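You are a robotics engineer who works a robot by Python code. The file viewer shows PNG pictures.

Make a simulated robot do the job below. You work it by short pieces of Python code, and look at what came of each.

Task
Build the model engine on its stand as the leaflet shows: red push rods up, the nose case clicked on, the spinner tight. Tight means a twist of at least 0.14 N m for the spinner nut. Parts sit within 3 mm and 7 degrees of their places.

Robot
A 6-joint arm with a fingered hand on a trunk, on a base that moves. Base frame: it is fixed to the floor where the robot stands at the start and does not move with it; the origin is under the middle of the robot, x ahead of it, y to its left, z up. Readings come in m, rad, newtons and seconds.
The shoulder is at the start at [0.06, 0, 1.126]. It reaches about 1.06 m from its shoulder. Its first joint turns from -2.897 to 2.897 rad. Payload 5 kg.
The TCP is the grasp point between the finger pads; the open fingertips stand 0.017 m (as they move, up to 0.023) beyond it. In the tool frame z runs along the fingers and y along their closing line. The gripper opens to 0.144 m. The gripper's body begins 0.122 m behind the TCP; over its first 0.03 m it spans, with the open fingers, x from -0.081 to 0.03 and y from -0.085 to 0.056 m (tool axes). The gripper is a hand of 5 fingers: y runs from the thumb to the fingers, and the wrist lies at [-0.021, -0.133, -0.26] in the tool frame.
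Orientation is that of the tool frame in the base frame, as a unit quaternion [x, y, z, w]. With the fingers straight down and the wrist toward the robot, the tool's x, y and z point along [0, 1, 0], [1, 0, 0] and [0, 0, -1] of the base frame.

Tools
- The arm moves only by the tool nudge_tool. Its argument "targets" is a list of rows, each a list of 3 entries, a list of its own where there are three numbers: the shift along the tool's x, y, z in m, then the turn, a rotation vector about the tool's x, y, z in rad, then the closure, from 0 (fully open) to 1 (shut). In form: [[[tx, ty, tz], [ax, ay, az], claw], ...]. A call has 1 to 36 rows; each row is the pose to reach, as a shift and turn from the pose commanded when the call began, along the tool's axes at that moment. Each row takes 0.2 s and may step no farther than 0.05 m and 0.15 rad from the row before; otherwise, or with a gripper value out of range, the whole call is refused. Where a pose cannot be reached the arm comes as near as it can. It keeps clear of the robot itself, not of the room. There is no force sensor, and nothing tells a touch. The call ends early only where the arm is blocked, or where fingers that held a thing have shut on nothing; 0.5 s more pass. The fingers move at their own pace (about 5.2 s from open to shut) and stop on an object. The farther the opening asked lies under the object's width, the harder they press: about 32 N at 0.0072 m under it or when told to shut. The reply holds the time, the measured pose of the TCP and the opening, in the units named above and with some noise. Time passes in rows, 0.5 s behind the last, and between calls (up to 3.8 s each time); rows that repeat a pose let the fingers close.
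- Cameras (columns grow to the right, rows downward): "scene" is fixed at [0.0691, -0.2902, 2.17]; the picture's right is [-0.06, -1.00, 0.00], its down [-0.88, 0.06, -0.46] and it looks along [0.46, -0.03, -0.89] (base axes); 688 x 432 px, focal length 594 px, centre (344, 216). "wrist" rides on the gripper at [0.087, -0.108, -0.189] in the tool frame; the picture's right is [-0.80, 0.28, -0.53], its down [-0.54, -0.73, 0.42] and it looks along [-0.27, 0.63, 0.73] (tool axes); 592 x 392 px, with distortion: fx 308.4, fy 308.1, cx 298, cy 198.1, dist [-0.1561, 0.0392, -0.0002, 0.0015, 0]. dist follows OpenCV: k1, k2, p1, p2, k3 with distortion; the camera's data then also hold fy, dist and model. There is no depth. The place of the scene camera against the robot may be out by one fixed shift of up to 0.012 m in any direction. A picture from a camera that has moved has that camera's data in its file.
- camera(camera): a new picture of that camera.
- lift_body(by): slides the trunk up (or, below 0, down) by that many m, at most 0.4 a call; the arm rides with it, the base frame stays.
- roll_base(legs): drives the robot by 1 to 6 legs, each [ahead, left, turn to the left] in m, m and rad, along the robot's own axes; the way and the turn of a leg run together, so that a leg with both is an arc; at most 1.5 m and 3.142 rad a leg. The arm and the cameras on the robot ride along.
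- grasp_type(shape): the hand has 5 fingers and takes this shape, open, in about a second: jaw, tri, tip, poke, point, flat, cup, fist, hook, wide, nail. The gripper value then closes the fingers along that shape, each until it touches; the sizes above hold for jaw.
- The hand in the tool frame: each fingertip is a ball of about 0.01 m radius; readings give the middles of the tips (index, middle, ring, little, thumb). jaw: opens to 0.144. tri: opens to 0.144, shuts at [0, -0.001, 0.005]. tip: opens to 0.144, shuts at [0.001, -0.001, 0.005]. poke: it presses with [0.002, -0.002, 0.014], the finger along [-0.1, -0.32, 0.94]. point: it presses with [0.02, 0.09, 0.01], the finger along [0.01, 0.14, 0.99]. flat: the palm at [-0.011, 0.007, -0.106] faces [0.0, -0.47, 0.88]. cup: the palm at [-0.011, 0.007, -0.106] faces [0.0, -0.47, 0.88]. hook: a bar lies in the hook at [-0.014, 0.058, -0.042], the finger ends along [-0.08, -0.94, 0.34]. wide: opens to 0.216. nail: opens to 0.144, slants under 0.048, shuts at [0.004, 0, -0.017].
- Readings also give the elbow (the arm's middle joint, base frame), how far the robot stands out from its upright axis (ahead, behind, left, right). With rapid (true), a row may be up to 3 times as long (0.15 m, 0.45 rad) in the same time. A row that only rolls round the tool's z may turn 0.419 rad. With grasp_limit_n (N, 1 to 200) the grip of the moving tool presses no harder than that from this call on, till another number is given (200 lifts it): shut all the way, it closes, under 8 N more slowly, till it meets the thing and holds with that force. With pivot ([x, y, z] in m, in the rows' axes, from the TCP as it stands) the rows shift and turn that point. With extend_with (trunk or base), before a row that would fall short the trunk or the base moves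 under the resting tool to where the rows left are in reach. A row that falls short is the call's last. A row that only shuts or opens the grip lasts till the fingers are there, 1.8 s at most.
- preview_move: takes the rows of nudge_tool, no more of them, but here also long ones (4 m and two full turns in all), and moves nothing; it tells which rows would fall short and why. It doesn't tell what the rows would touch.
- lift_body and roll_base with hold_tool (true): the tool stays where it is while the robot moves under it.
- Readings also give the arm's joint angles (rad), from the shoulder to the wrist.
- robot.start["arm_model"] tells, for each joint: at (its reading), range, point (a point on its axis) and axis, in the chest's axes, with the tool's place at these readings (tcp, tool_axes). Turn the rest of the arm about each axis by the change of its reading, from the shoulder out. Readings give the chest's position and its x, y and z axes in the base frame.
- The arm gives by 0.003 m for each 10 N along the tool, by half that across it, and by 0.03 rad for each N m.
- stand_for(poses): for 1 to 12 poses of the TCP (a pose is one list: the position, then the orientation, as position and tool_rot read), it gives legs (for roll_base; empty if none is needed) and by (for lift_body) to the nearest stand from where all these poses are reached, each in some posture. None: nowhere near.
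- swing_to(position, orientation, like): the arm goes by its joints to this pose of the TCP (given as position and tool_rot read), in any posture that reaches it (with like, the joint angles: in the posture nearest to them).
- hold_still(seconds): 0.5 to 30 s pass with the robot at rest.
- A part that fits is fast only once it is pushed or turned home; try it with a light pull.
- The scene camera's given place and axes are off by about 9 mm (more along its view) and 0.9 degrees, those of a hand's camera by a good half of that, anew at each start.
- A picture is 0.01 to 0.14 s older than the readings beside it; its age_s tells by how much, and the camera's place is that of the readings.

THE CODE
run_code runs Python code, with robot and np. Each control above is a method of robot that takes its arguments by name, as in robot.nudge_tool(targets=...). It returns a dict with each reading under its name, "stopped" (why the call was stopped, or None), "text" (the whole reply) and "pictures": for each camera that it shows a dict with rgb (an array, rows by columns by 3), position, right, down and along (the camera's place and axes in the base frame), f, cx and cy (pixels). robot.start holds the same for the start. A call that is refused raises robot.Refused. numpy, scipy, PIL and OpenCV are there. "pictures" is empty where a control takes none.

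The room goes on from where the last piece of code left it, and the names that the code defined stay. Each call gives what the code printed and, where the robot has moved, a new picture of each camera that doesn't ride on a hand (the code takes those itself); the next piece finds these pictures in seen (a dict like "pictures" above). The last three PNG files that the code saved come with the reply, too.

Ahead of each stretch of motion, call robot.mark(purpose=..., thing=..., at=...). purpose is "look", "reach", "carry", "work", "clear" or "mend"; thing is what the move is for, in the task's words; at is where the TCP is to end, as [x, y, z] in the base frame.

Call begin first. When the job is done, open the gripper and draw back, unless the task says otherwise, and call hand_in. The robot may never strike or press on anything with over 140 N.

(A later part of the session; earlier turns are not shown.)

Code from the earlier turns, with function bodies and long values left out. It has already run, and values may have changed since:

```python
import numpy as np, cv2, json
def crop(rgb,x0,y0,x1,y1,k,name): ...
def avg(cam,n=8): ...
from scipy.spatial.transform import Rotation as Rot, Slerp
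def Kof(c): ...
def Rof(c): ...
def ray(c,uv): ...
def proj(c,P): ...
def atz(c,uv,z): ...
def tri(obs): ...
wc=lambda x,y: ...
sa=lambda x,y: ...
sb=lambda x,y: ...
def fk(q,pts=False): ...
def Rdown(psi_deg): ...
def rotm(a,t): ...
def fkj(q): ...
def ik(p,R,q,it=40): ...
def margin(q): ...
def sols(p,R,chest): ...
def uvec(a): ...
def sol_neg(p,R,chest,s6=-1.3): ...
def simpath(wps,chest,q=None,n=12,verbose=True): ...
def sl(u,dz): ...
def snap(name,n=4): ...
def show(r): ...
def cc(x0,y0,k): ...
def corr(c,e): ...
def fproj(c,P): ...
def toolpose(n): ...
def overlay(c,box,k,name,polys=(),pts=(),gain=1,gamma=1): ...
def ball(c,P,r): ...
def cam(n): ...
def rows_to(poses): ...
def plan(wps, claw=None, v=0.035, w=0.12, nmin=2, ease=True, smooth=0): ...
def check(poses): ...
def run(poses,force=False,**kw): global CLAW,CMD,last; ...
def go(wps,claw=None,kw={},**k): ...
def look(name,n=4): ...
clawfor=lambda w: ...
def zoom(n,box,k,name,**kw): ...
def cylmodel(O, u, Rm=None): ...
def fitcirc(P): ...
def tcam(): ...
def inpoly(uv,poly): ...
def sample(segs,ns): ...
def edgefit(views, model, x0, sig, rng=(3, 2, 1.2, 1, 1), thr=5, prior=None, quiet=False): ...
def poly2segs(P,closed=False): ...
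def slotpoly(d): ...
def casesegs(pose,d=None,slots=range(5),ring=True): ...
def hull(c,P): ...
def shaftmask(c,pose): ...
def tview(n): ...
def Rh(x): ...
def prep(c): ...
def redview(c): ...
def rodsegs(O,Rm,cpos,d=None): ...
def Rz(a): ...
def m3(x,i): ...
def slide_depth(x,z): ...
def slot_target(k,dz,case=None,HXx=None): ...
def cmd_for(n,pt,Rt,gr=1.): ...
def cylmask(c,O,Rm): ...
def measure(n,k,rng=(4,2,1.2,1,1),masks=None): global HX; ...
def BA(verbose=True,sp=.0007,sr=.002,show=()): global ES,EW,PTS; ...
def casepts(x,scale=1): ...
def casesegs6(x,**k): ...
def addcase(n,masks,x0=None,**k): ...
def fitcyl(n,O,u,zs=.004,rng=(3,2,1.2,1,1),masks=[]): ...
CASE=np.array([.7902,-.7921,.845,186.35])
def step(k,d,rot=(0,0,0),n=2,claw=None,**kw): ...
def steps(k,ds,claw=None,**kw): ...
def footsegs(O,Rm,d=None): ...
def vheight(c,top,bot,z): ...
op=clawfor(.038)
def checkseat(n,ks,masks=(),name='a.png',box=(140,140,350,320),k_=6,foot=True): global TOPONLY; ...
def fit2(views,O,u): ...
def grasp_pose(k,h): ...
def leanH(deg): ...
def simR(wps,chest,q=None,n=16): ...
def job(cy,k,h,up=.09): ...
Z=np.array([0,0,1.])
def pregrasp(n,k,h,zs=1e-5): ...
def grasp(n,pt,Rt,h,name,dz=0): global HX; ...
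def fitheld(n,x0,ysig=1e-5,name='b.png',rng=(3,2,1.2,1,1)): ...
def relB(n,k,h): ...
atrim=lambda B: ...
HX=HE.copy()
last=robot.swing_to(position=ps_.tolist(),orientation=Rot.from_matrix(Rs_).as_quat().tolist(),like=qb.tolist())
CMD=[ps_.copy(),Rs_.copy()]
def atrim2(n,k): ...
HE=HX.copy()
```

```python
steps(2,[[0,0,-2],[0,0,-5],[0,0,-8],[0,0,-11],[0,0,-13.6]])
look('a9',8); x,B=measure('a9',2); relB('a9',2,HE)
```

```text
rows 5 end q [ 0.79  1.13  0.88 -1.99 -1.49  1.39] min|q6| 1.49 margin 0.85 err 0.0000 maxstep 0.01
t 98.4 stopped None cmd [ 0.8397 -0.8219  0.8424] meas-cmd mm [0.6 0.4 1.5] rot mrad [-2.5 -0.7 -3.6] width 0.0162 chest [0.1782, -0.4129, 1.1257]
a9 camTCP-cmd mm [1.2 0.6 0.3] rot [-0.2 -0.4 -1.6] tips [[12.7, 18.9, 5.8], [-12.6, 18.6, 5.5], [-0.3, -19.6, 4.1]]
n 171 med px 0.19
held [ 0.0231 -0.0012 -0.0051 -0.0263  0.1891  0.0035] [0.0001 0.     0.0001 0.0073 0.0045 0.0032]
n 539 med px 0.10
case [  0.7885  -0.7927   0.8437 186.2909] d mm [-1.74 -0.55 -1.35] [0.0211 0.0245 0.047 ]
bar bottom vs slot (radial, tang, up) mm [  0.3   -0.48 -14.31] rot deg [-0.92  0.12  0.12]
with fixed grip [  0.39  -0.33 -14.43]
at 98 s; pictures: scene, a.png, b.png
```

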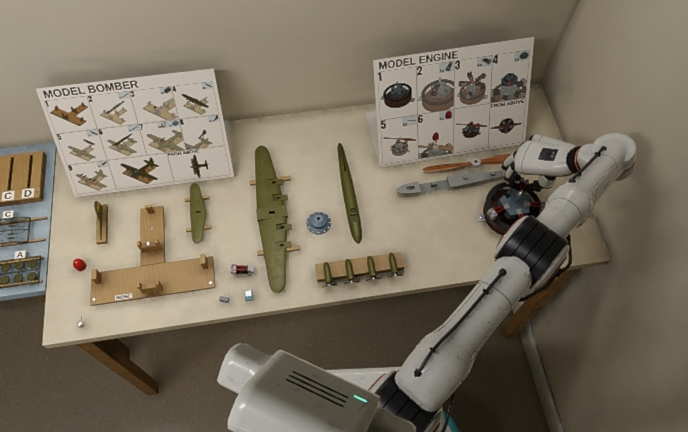

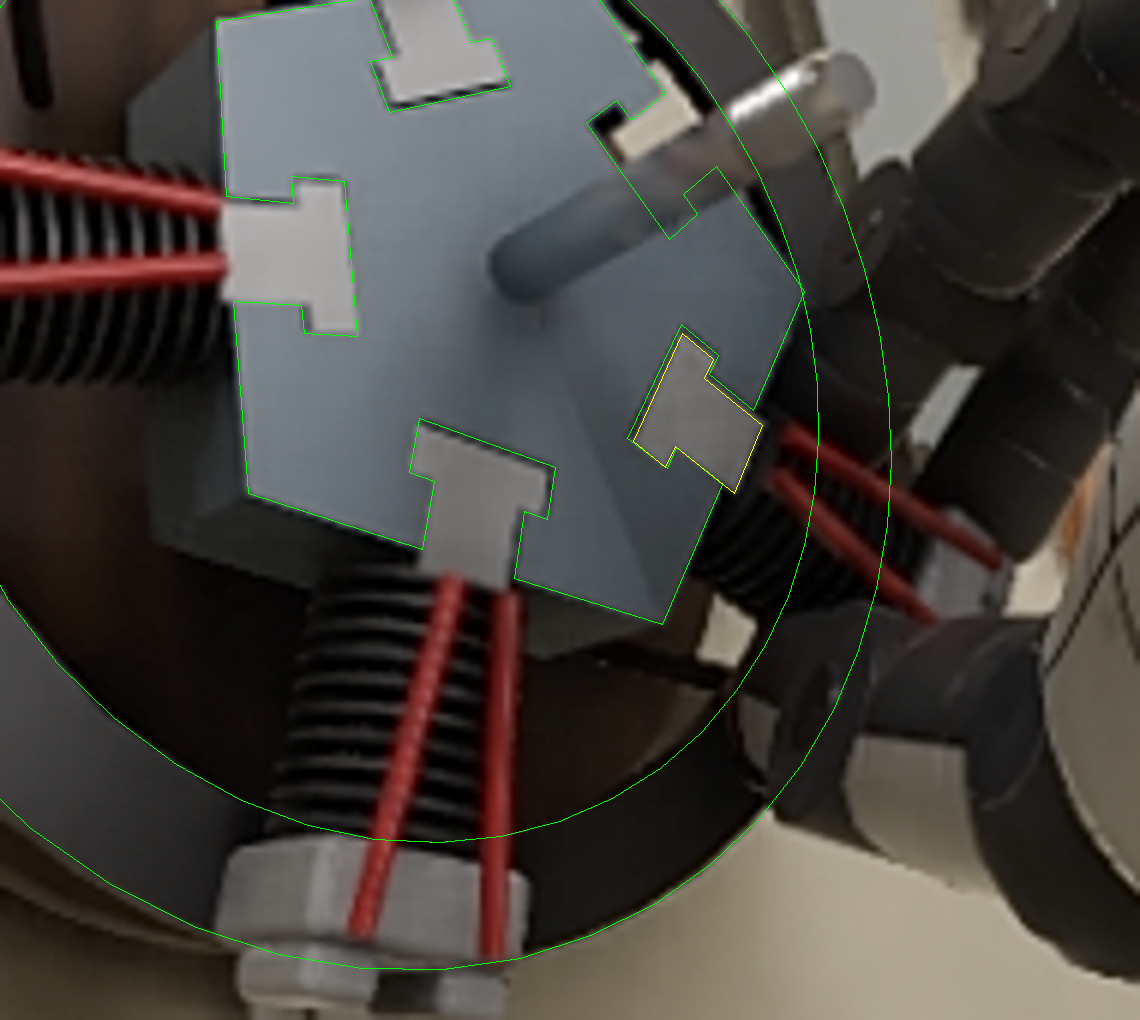

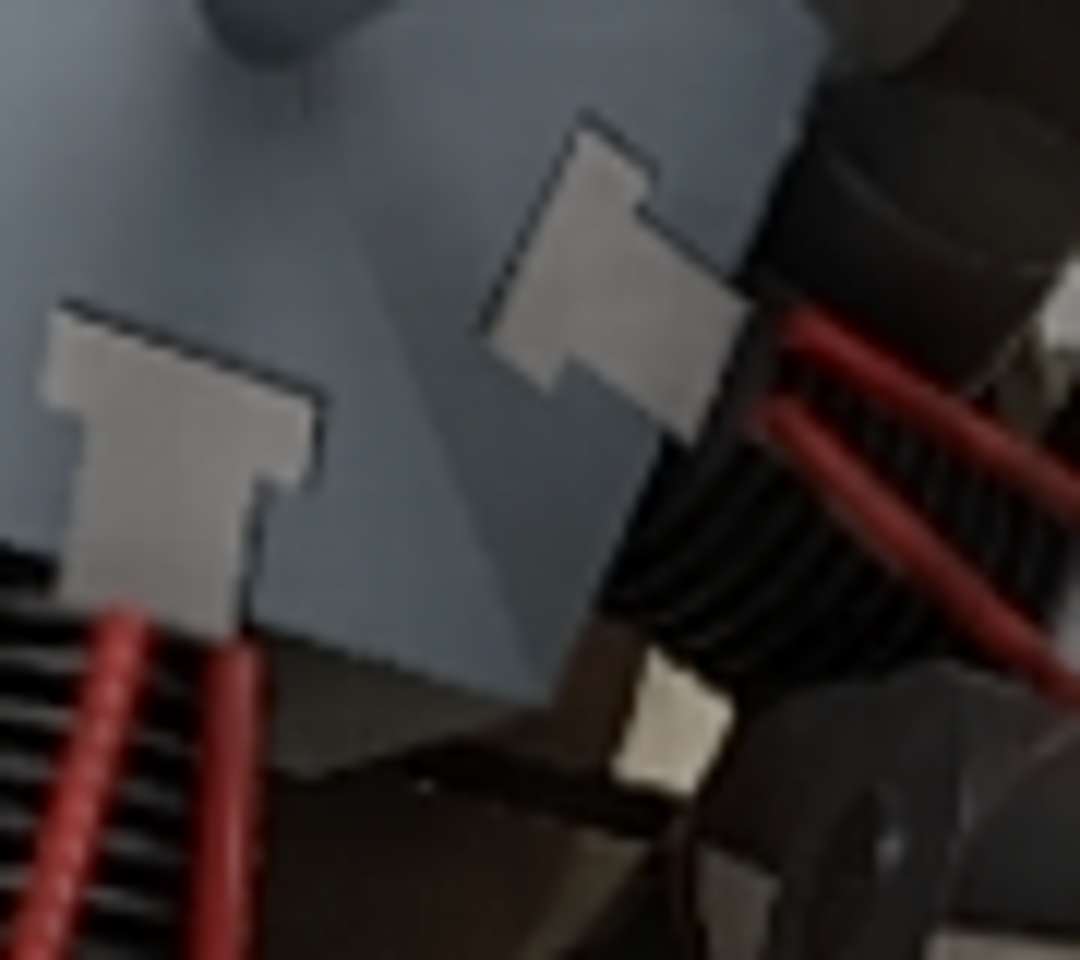

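```python
TOPONLY=False; FILLED=[0,1,2,4]
HG2=np.array([.0235,-.001,-.002,0,0,0])
g,Rg=grasp_pose('D',HG2)
robot.mark(purpose='clear',thing='fourth cylinder',at=(CMD[0]+[0,0,.08]).tolist())
run([(CMD[0].copy(),CMD[1].copy(),op)])
robot.mark(purpose='reach',thing='fifth cylinder',at=g.tolist())
pc=g-[.001,.0005,0]
P=plan([(CMD[0]+[0.002,0,.045],CMD[1]),(CMD[0]+[0.005,.01,.095],CMD[1]),([.76,-.5,.95],115),(pc+[.01,-.03,.11],Rg),(pc+.05*Z,Rg)],smooth=1.2,v=.04)
P+=[(pc+.036*Z,Rg,op),(pc+.028*Z,Rg,op),(pc+.025*Z,Rg,op)]
run(P); c=look('d1',6); pt,Rt=pregrasp('d1','D',HG2); crop(c['rgb'],0,0,592,392,2,'b.png')
```

```text
rows 1 end q [ 0.79  1.13  0.88 -1.99 -1.49  1.39] min|q6| 1.49 margin 0.85 err 0.0000 maxstep 0.00
t 100.1 stopped None cmd [ 0.8397 -0.8219  0.8424] meas-cmd mm [-0.1 -0.3  0.5] rot mrad [-2.5 -0.7 -3.6] width 0.0384 chest [0.1785, -0.4132, 1.1257]
rows 28 end q [-0.56  0.91  1.35 -2.26 -1.74  1.  ] min|q6| 1.49 margin 0.61 err 0.0002 maxstep 0.08
t 106.8 stopped None cmd [ 0.6525 -0.0848  0.8225] meas-cmd mm [ 0.6 -0.5  0.8] rot mrad [-1.4  1.4 -2.9] width 0.0383 chest [0.1778, -0.4109, 1.1264]
d1 camTCP-cmd mm [-0.7 -0.4  0.2] rot [-0.5  1.5 -1.5] tips [[12.4, 29.4, 6.8], [-12.5, 29.3, 6.1], [-0.5, -30.5, 3.8]]
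cyl [ 0.6517 -0.1083  0.7995 87.3849] free z [ 0.6516 -0.1082  0.7993 87.3957]
to go mm [ -0.1   0.4 -25.2] deg [ 0.03 -0.08 -0.11]
at 107 s; pictures: scene, a.png, b.png
```

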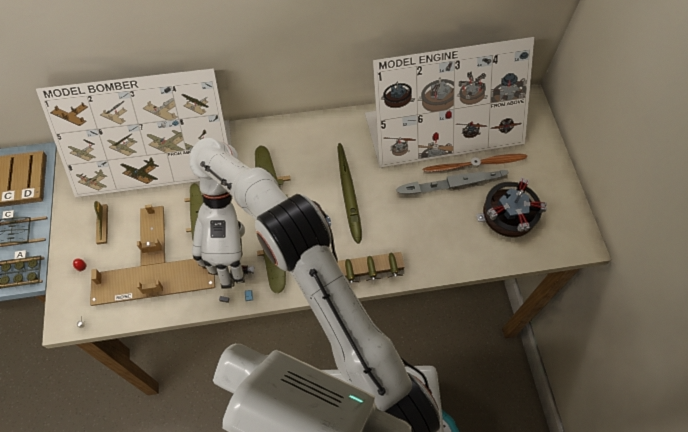

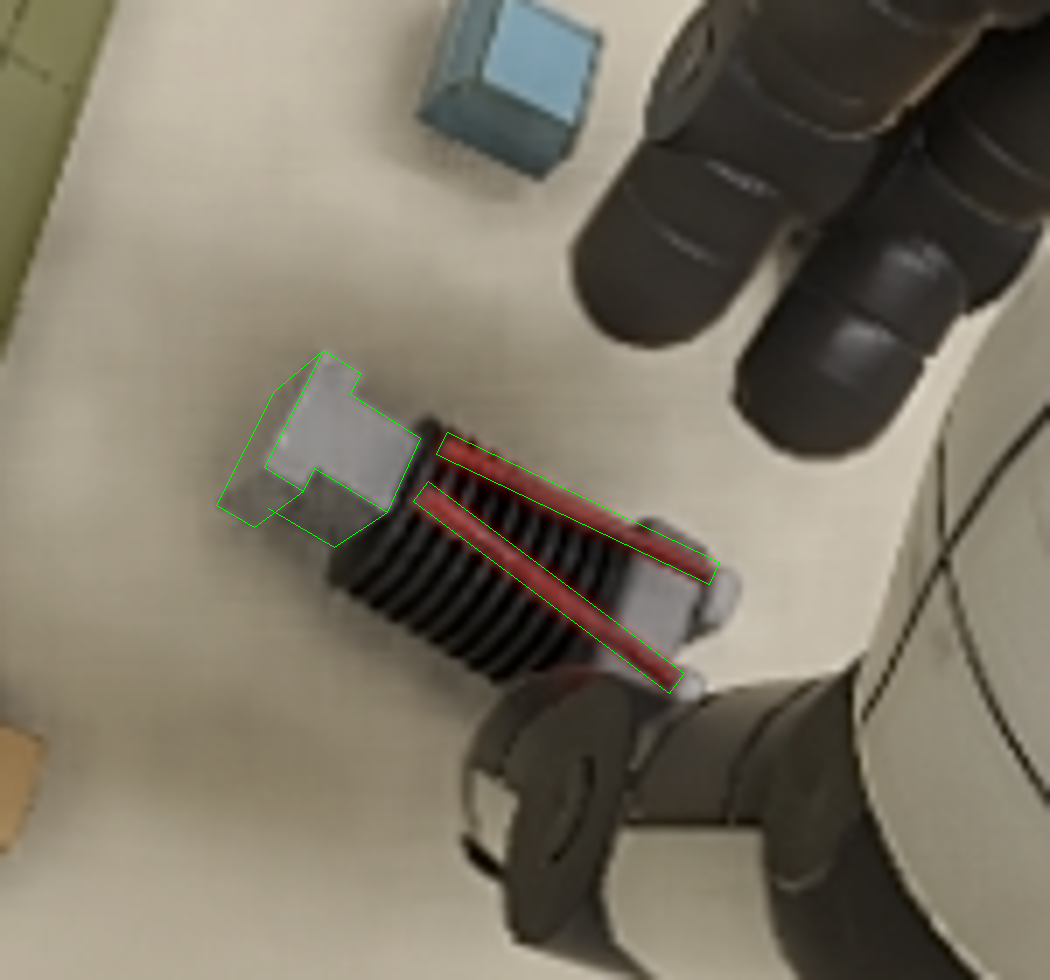

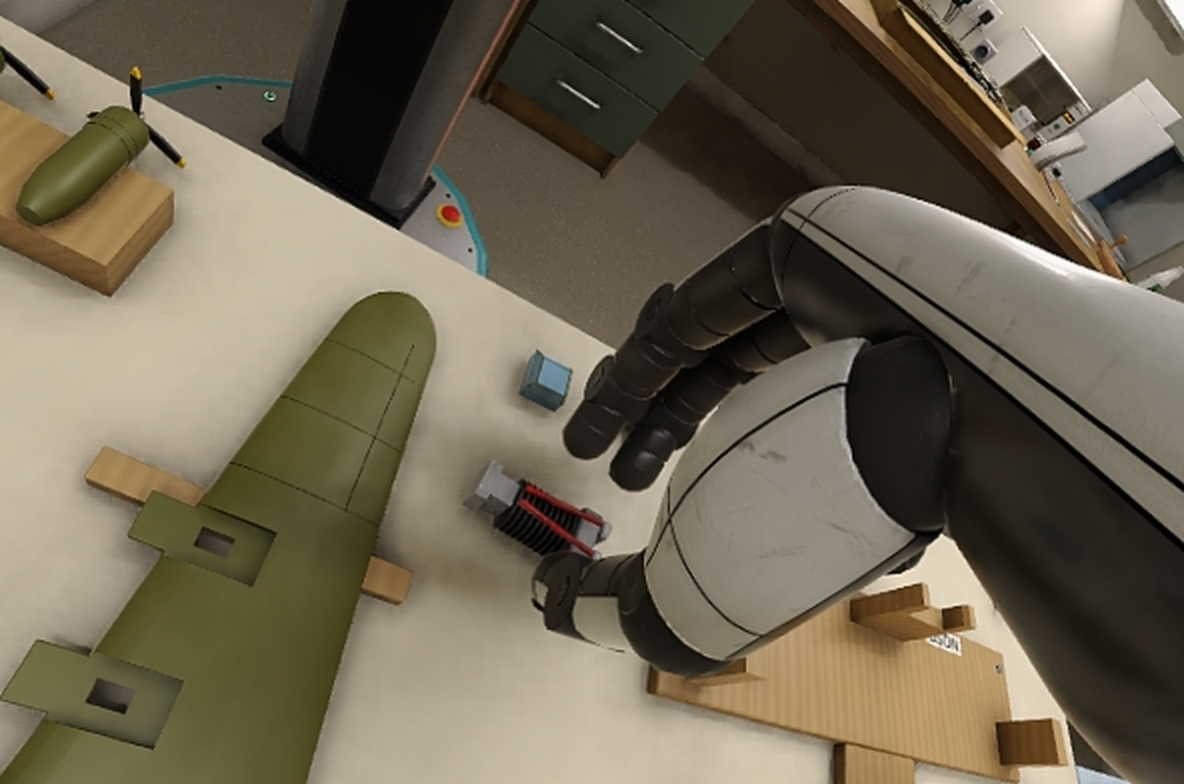

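```python
f=cc(200,180,7); c=cam('d1'); print([atz(c,f(*u),.78) for u in [(418,115),(540,182)]],vheight(c,f(578,128),f(560,150),.795))
pc,Rc=cmd_for('d1',pt,Rt); o2=clawfor(.031)
run(plan([(pc,Rc)],v=.009,claw=o2)+[(pc,Rc,1.0)])
look('d2',8); HX=fitheld('d2',HG2,ysig=.0006,rng=(4,3,2,1.2,1)); p,R=toolpose('d2'); print('O',p+R@HX[:3])
```

```text
[array([ 0.5941, -0.1191,  0.78  ]), array([ 0.5929, -0.1   ,  0.78  ])] (np.float64(0.005750000000000005), np.float64(0.7269503829424869))
rows 6 end q [-0.56  0.95  1.34 -2.27 -1.7   0.96] min|q6| 1.70 margin 0.59 err 0.0001 maxstep 0.02
t 109.3 stopped None cmd [ 0.6524 -0.0844  0.7973] meas-cmd mm [-0.1  1.6 -0.1] rot mrad [-1.9  2.9 -1.1] width 0.0168 chest [0.1778, -0.4109, 1.1263]
d2 camTCP-cmd mm [ 1.3 -1.5 -0.7] rot [-1.4  2.8 -0.3] tips [[11.7, 17.6, 6.4], [-11.6, 17.9, 5.9], [-0.3, -19.9, 3.8]]
n 253 med px 0.24
held [ 0.0225 -0.0022 -0.0025  0.0369 -0.0059  0.0108] [0.0001 0.0002 0.0004 0.0059 0.0047 0.0032]
O [ 0.6549 -0.1085  0.7991]
at 109 s; pictures: scene, b.png
```

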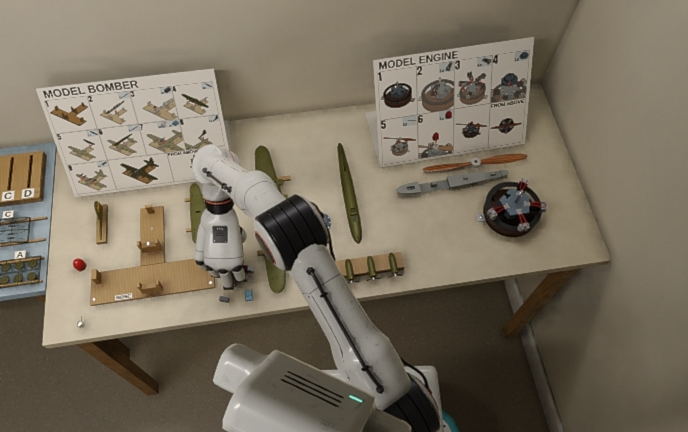

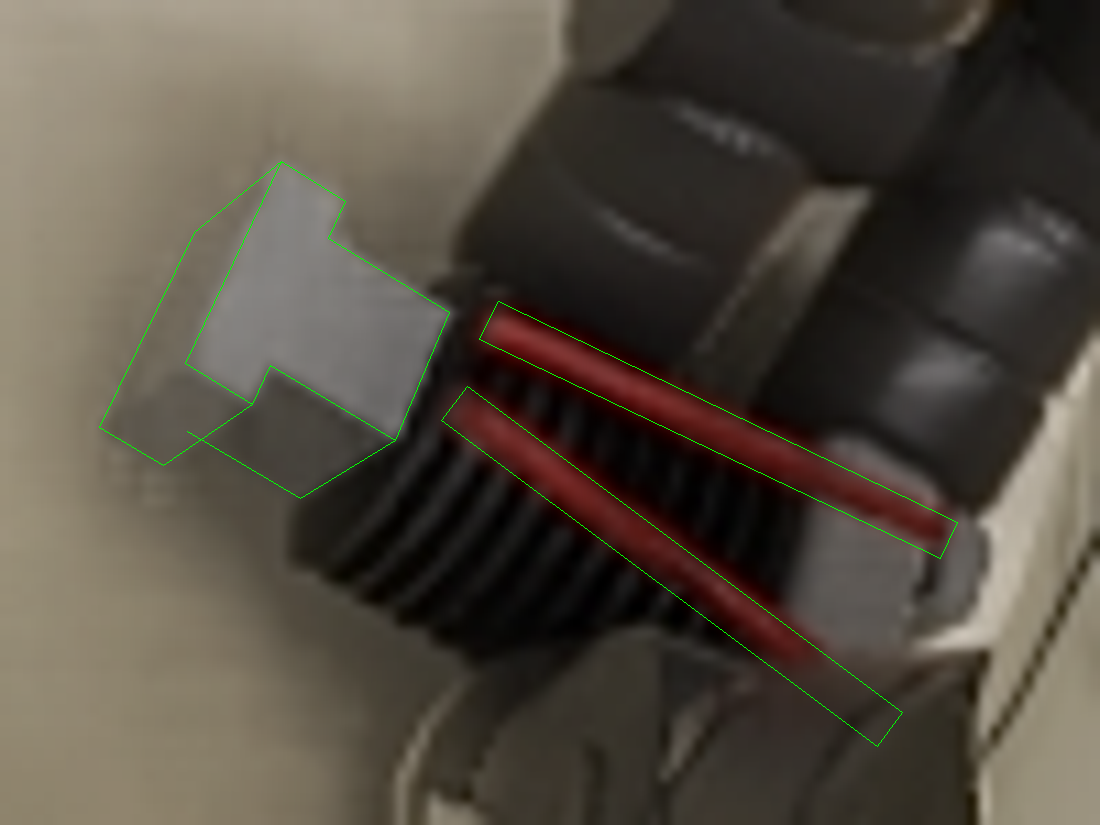

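```python
HX=np.array([.0227,-.0016,-.002,0,-.015,0.005])
pt,Rt=slot_target(3,.005); d=np.array([.13,-.07,0]); ch2=np.array(last['chest position'])+d
for n,p,ps in [('k3',pt,132.3),('k3h',pt+.06*Z,132.3),('nose',[.783,-.286,.8],80),('nose',[.783,-.286,.8],100),('c',[.79,-.792,.93],30),('c',[.79,-.792,.86],30),('c',[.79,-.792,.92],6),('c',[.79,-.792,.88],6),('prop',[.95,-.725,.8],6),('prop',[.95,-.725,.9],6)]:
    print(n,ps,sol_neg(np.array(p),Rdown(ps),ch2))
robot.mark(purpose='carry',thing='fifth cylinder',at=(pt-.0195*Z).tolist())
P=plan([(CMD[0]+.06*Z,CMD[1]),([.66,-.2,.91],168),(pt-d+.06*Z,Rt)],smooth=1.3,v=.04)
run(P); look('d3',8); HX=fitheld('d3',HX,ysig=.0006)
ch1=np.array(last['chest position']); Rc1=np.array(last['chest axes']).T
def roll(legs):
    global last,CMD
    ch1=np.array(last['chest position']); Rc1=np.array(last['chest axes']).T
    last=robot.roll_base(legs=legs); show(last)
    ch2=np.array(last['chest position']); Rc2=np.array(last['chest axes']).T; dR=Rz(np.degrees(np.arctan2(Rc2[1,0],Rc2[0,0])-np.arctan2(Rc1[1,0],Rc1[0,0])))
    ch2[2]=ch1[2]; CMD=[ch2+dR@(CMD[0]-ch1),dR@CMD[1]]; print('CMD',CMD[0])
roll([[.13,-.07,0]])
look('d4',8); x,B=measure('d4',3)
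```

```text
k3 132.3 [ 0.559   0.9169  0.      1.2233 -2.3192 -1.9927  0.8869]
k3h 132.3 [ 0.5592  0.8344  0.      1.2111 -2.239  -2.1334  0.9811]
nose 80 [-0.1424  0.5113  0.      2.1931 -1.6624 -0.7421  0.9305]
nose 100 [-0.144   0.5865  0.      2.0438 -1.9126 -0.9477  0.9879]
c 30 [ 0.8983  0.409   0.      1.8942 -2.0077 -1.0854  1.4589]
c 30 [ 0.8981  0.5382  0.      1.908  -1.9495 -0.9766  1.2822]
c 6 [ 0.8737  0.3043  0.      2.0824 -1.9263 -0.7248  1.5276]
c 6 [ 0.8735  0.3862  0.      2.0921 -1.8219 -0.6744  1.3706]
prop 6 [ 0.5559  0.7057  0.      1.8112 -1.6718 -0.4498  1.3616]
prop 6 [ 0.5561  0.5116  0.      1.8223 -2.0242 -0.5351  1.7939]
rows 19 end q [ 0.55  0.84  1.21 -2.24 -2.14  1.  ] min|q6| 1.71 margin 0.52 err 0.0001 maxstep 0.09
t 113.7 stopped None cmd [ 0.7023 -0.6817  0.9218] meas-cmd mm [-1.  -1.   1.5] rot mrad [5.1 2.  4.9] width 0.016 chest [0.1779, -0.4127, 1.1247]
d3 camTCP-cmd mm [ 0.5 -2.6  2.3] rot [6.5 3.  4.8] tips [[11.7, 17.6, 6.4], [-13.5, 18.4, 5.0], [-0.3, -19.9, 3.8]]
n 275 med px 0.19
held [ 0.0228 -0.0025 -0.003   0.0091 -0.0108  0.0148] [0.0001 0.0002 0.0004 0.0055 0.0042 0.0032]
{'stopped': None, 'time_s': 115.3, 'position': [0.8318, -0.7525, 0.9241], 'tool_rot': [-0.361, 0.933, -0.001, -0.008], 'gripper_width': 0.0159, 'joint angles': [0.55, 0.838, 0.0, 1.199, -2.234, -2.155, 1.012], 'robot x, y, heading': [0.3078, -0.4822, -0.002], 'chest position': [0.3084, -0.4825, 1.125]}
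tips [[0.0117, 0.0176, 0.0064], [-0.0135, 0.0184, 0.005], [-0.0358, -0.0059, -0.0932], [-0.0537, -0.0077, -0.1009], [-0.0003, -0.0199, 0.0038]]
CMD [ 0.8332 -0.7508  0.9218]
d4 camTCP-cmd mm [-0.5 -3.   2.3] rot [2.2 3.9 5.7] tips [[11.7, 17.6, 6.4], [-13.5, 18.4, 5.0], [-0.3, -19.9, 3.8]]
n 278 med px 0.19
held [ 0.0228 -0.0025 -0.003   0.0208 -0.0174  0.0162] [0.     0.     0.0001 0.0056 0.0044 0.0032]
n 486 med px 0.10
case [  0.7903  -0.7941   0.8452 186.5044] d mm [ 0.08 -2.03  0.23] [0.0271 0.0383 0.0852]
bar bottom vs slot (radial, tang, up) mm [ 0.07 -1.26 68.07] rot deg [ 1.44 -0.06  0.88]
at 115 s; pictures: scene, a.png, b.png
```

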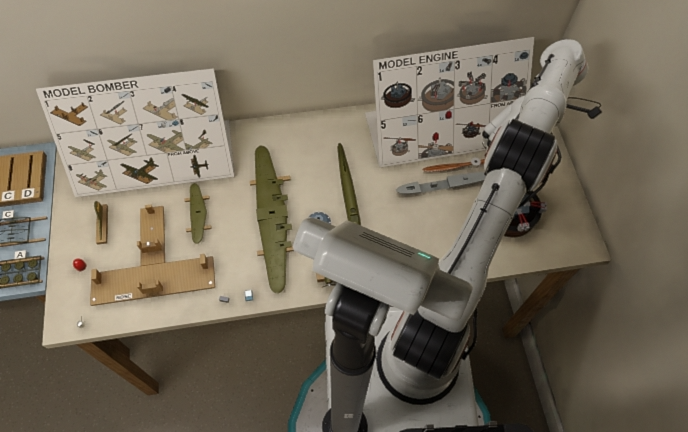

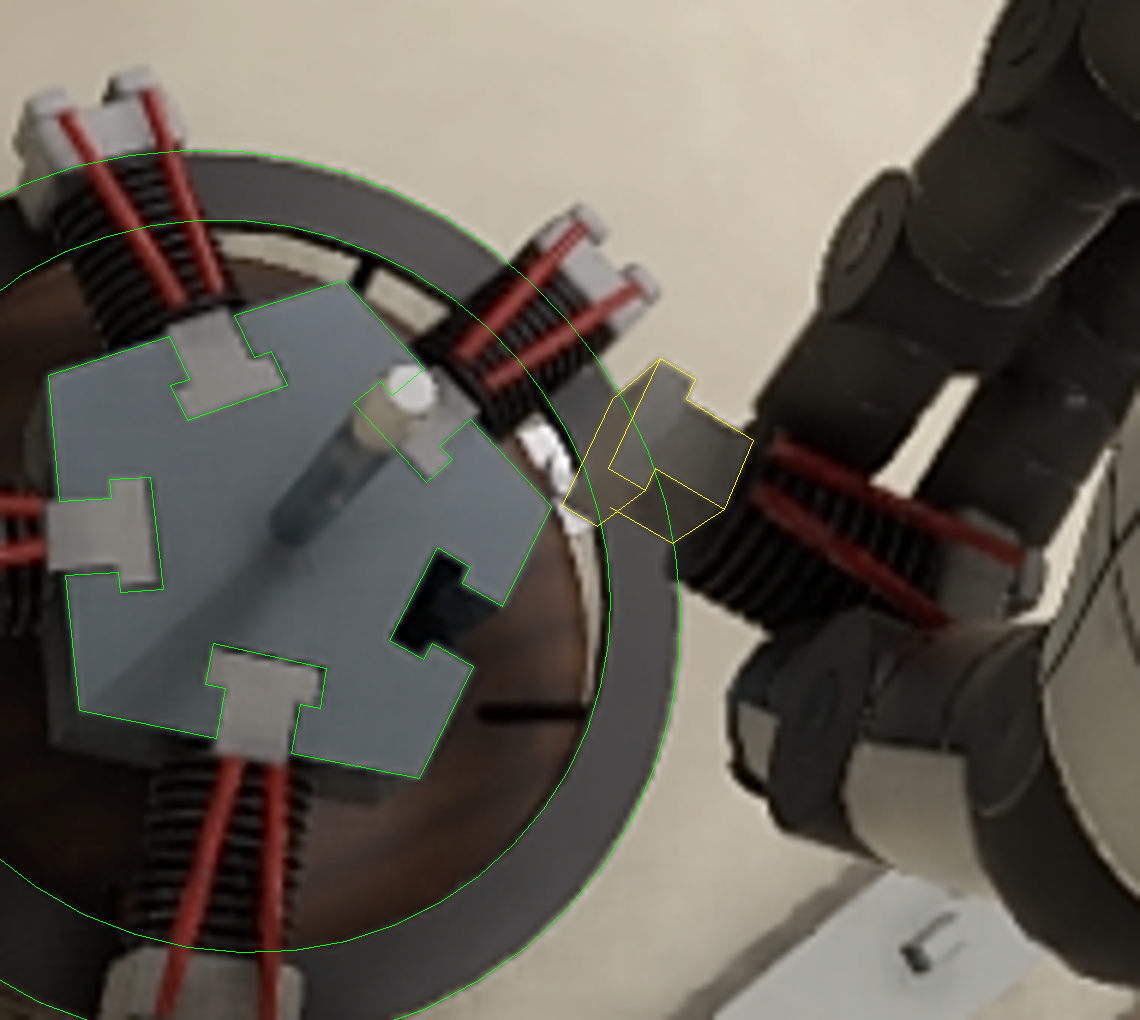

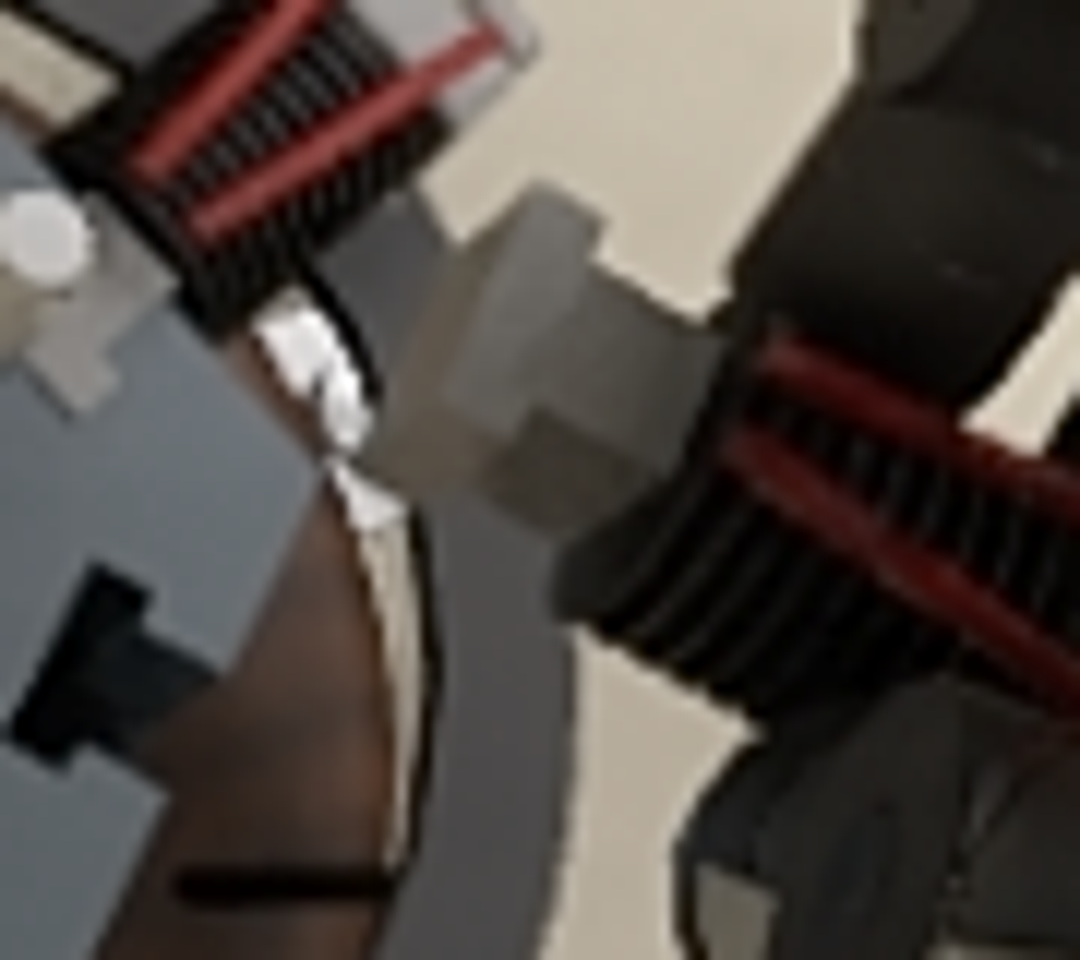

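```python
HX=slide_depth(HX,-.0024); HE=HX.copy()
Rm=Rz(CASE[3]+72*3); dR=Rot.from_rotvec(Rm@np.radians([-.9,-.5,-.8])).as_matrix(); piv=CMD[0]+CMD[1]@(HX[:3]+Rh(HX)@[-.012,0,-.014])
pc=piv+dR@(CMD[0]-piv)+Rm@[-.0005,.001,-.064]; Rc=dR@CMD[1]
run(plan([(pc+.014*Z,Rc)],v=.018,ease=False)+[(pc+.006*Z,Rc,1.),(pc+.002*Z,Rc,1.),(pc,Rc,1.)])
look('d5',8); x,B=measure('d5',3); relB('d5',3,HE)
```

```text
rows 6 end q [ 0.55  0.9   1.25 -2.34 -1.95  0.88] min|q6| 1.95 margin 0.52 err 0.0001 maxstep 0.07
t 117.6 stopped None cmd [ 0.8323 -0.7507  0.858 ] meas-cmd mm [-1.6 -0.9  2. ] rot mrad [2.  2.8 8.8] width 0.0159 chest [0.3083, -0.4824, 1.1251]
d5 camTCP-cmd mm [-1.  -1.7  0.8] rot [2.9 4.9 8.3] tips [[11.7, 17.6, 6.4], [-13.5, 18.4, 5.0], [-0.3, -19.9, 3.8]]
n 255 med px 0.19
held [ 0.0226 -0.0021 -0.0025  0.0227 -0.0195  0.0138] [0.     0.     0.0001 0.007  0.0045 0.0034]
n 412 med px 0.10
case [  0.7897  -0.7938   0.8447 186.3763] d mm [-0.52 -1.75 -0.3 ] [0.0281 0.0249 0.0605]
bar bottom vs slot (radial, tang, up) mm [0.53 0.9  2.56] rot deg [ 0.71 -0.67  0.22]
with fixed grip [0.47 0.84 2.51]
at 118 s; pictures: scene, a.png, b.png
```

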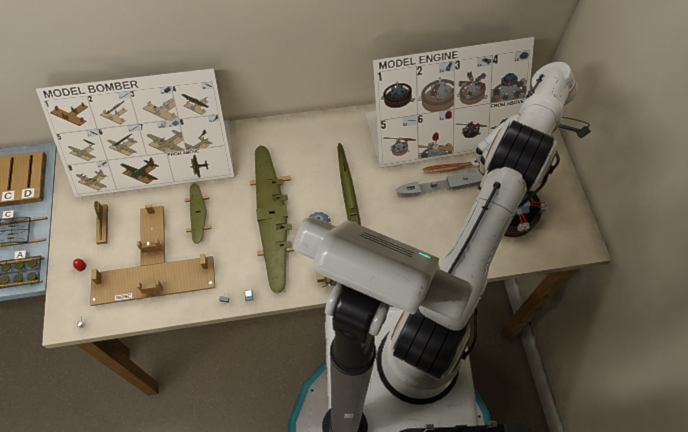

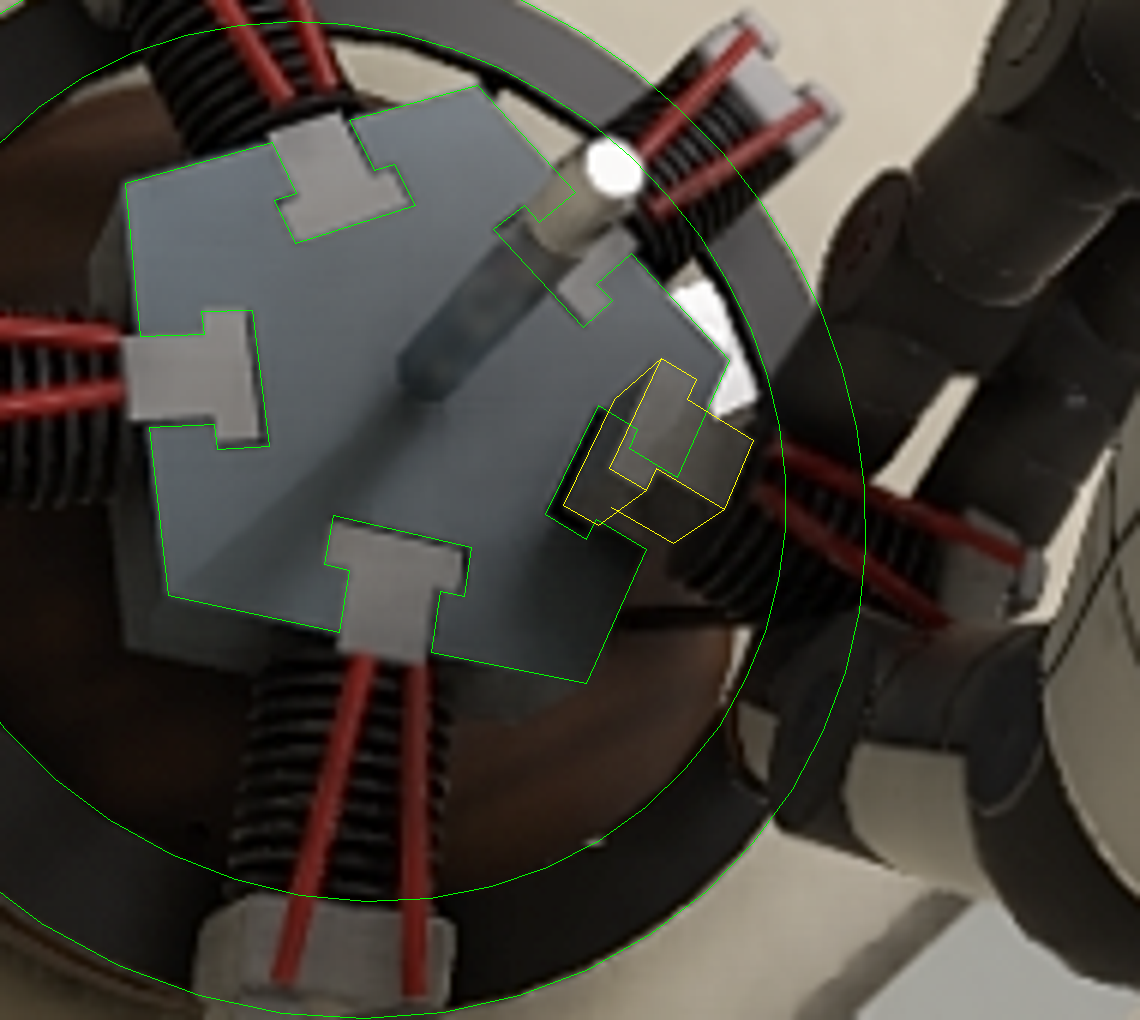

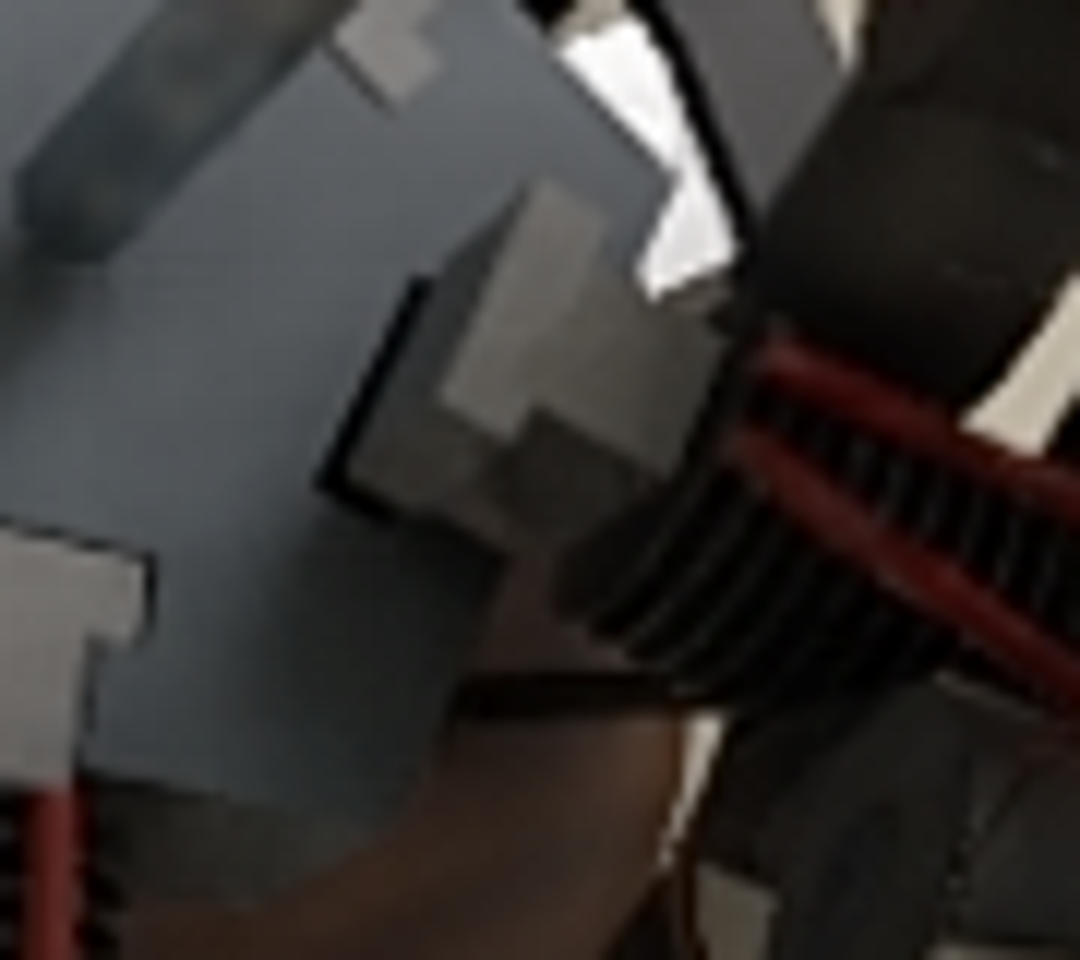

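```python
HE=HX.copy()
steps(3,[[-.7,-1.0,-1.2],[-.8,-1.1,-2.7]])
look('d6',8); x,B=measure('d6',3); relB('d6',3,HE); atrim2('d6',3)
```

```text
rows 2 end q [ 0.56  0.91  1.25 -2.34 -1.95  0.88] min|q6| 1.95 margin 0.52 err 0.0001 maxstep 0.01
t 118.2 stopped None cmd [ 0.8324 -0.752   0.8553] meas-cmd mm [-1.8  0.   0.2] rot mrad [3.1 5.3 8.8] width 0.016 chest [0.3083, -0.4826, 1.1251]
d6 camTCP-cmd mm [-0.5 -0.   1.3] rot [ 1.9  5.1 10.8] tips [[11.7, 17.6, 6.4], [-13.5, 18.4, 5.0], [-0.3, -19.9, 3.8]]
n 248 med px 0.18
held [ 0.0227 -0.0021 -0.0031  0.0361 -0.0074  0.0163] [0.     0.     0.0001 0.0079 0.0042 0.0031]
n 423 med px 0.10
case [  0.7895  -0.7929   0.8449 186.5033] d mm [-0.66 -0.81 -0.13] [0.0269 0.0235 0.0587]
bar bottom vs slot (radial, tang, up) mm [ 0.46 -0.13  0.92] rot deg [1.45 0.07 0.38]
with fixed grip [ 0.72 -0.3   0.18]
at rim [0.67 0.37]
at 118 s; pictures: scene, a.png, b.png
```

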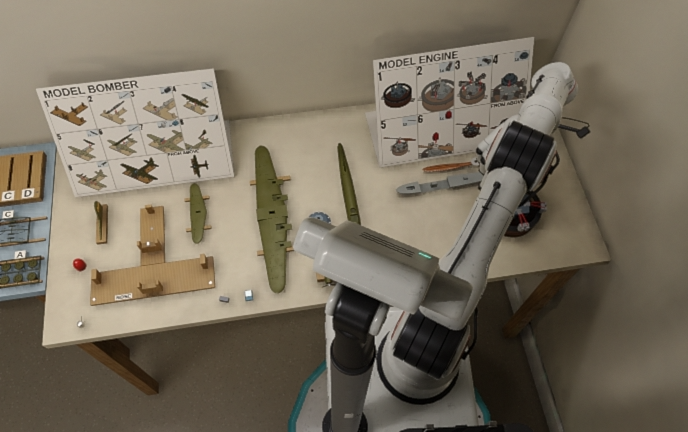

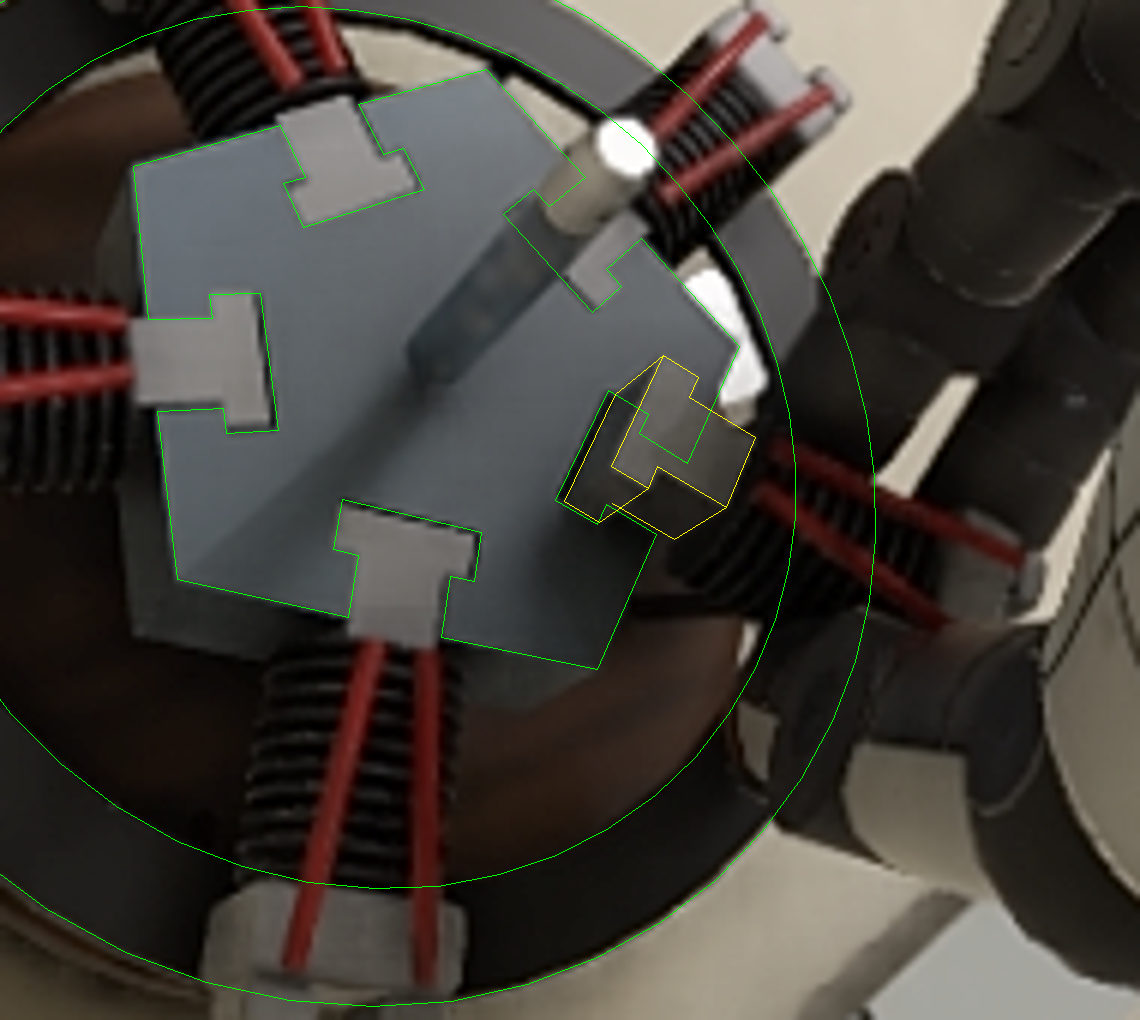

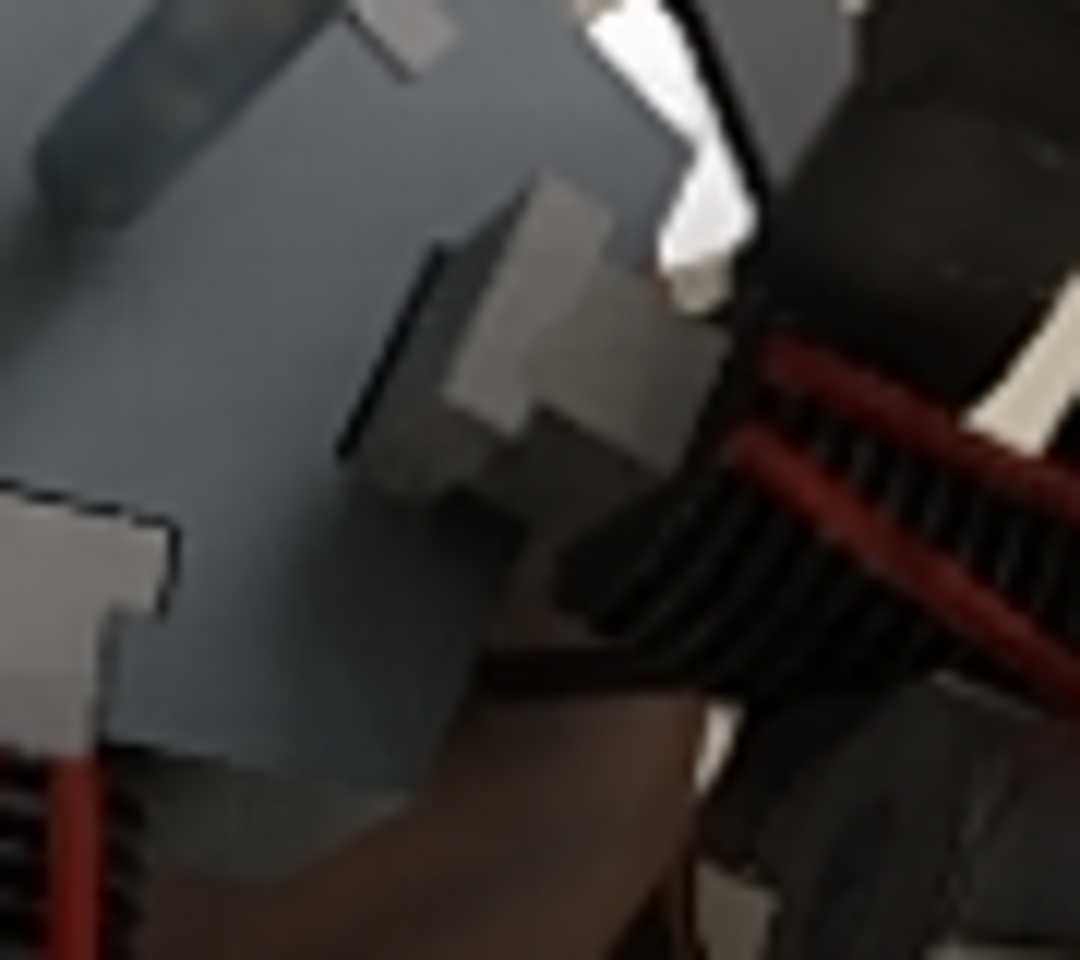

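```python
steps(3,[[-.8,-.3,-.2],[-1.4,-.4,-.9],[-1.6,-.4,-1.4],[-.9,-.4,-1.8],[-.2,-.4,-2.2],[.1,-.4,-2.5]])
TOPONLY=True
look('d7',8); x,B=measure('d7',3); relB('d7',3,HE); atrim2('d7',3)
```

```text
rows 6 end q [ 0.56  0.91  1.25 -2.34 -1.94  0.88] min|q6| 1.94 margin 0.52 err 0.0001 maxstep 0.01
t 119.5 stopped None cmd [ 0.8328 -0.7522  0.8528] meas-cmd mm [-0.4 -0.6  1.5] rot mrad [3.1 5.3 6.2] width 0.0155 chest [0.3084, -0.4823, 1.1251]
d7 camTCP-cmd mm [-1.9 -0.7  1.6] rot [4.4 5.1 8.6] tips [[12.9, 17.4, 6.5], [-12.0, 17.7, 5.3], [0.6, -18.8, 4.1]]
n 222 med px 0.19
held [ 0.0231 -0.0021 -0.0027  0.0328 -0.0123  0.0154] [0.     0.     0.0001 0.0082 0.0065 0.0041]
n 424 med px 0.10
case [  0.7889  -0.7933   0.8445 186.5206] d mm [-1.27 -1.16 -0.49] [0.0265 0.0234 0.0588]
bar bottom vs slot (radial, tang, up) mm [-0.64 -0.16 -1.34] rot deg [ 1.37 -0.31  0.19]
with fixed grip [-0.01 -0.29 -1.68]
at rim [-0.96 -0.9 ]
at 120 s; pictures: scene, a.png, b.png
```

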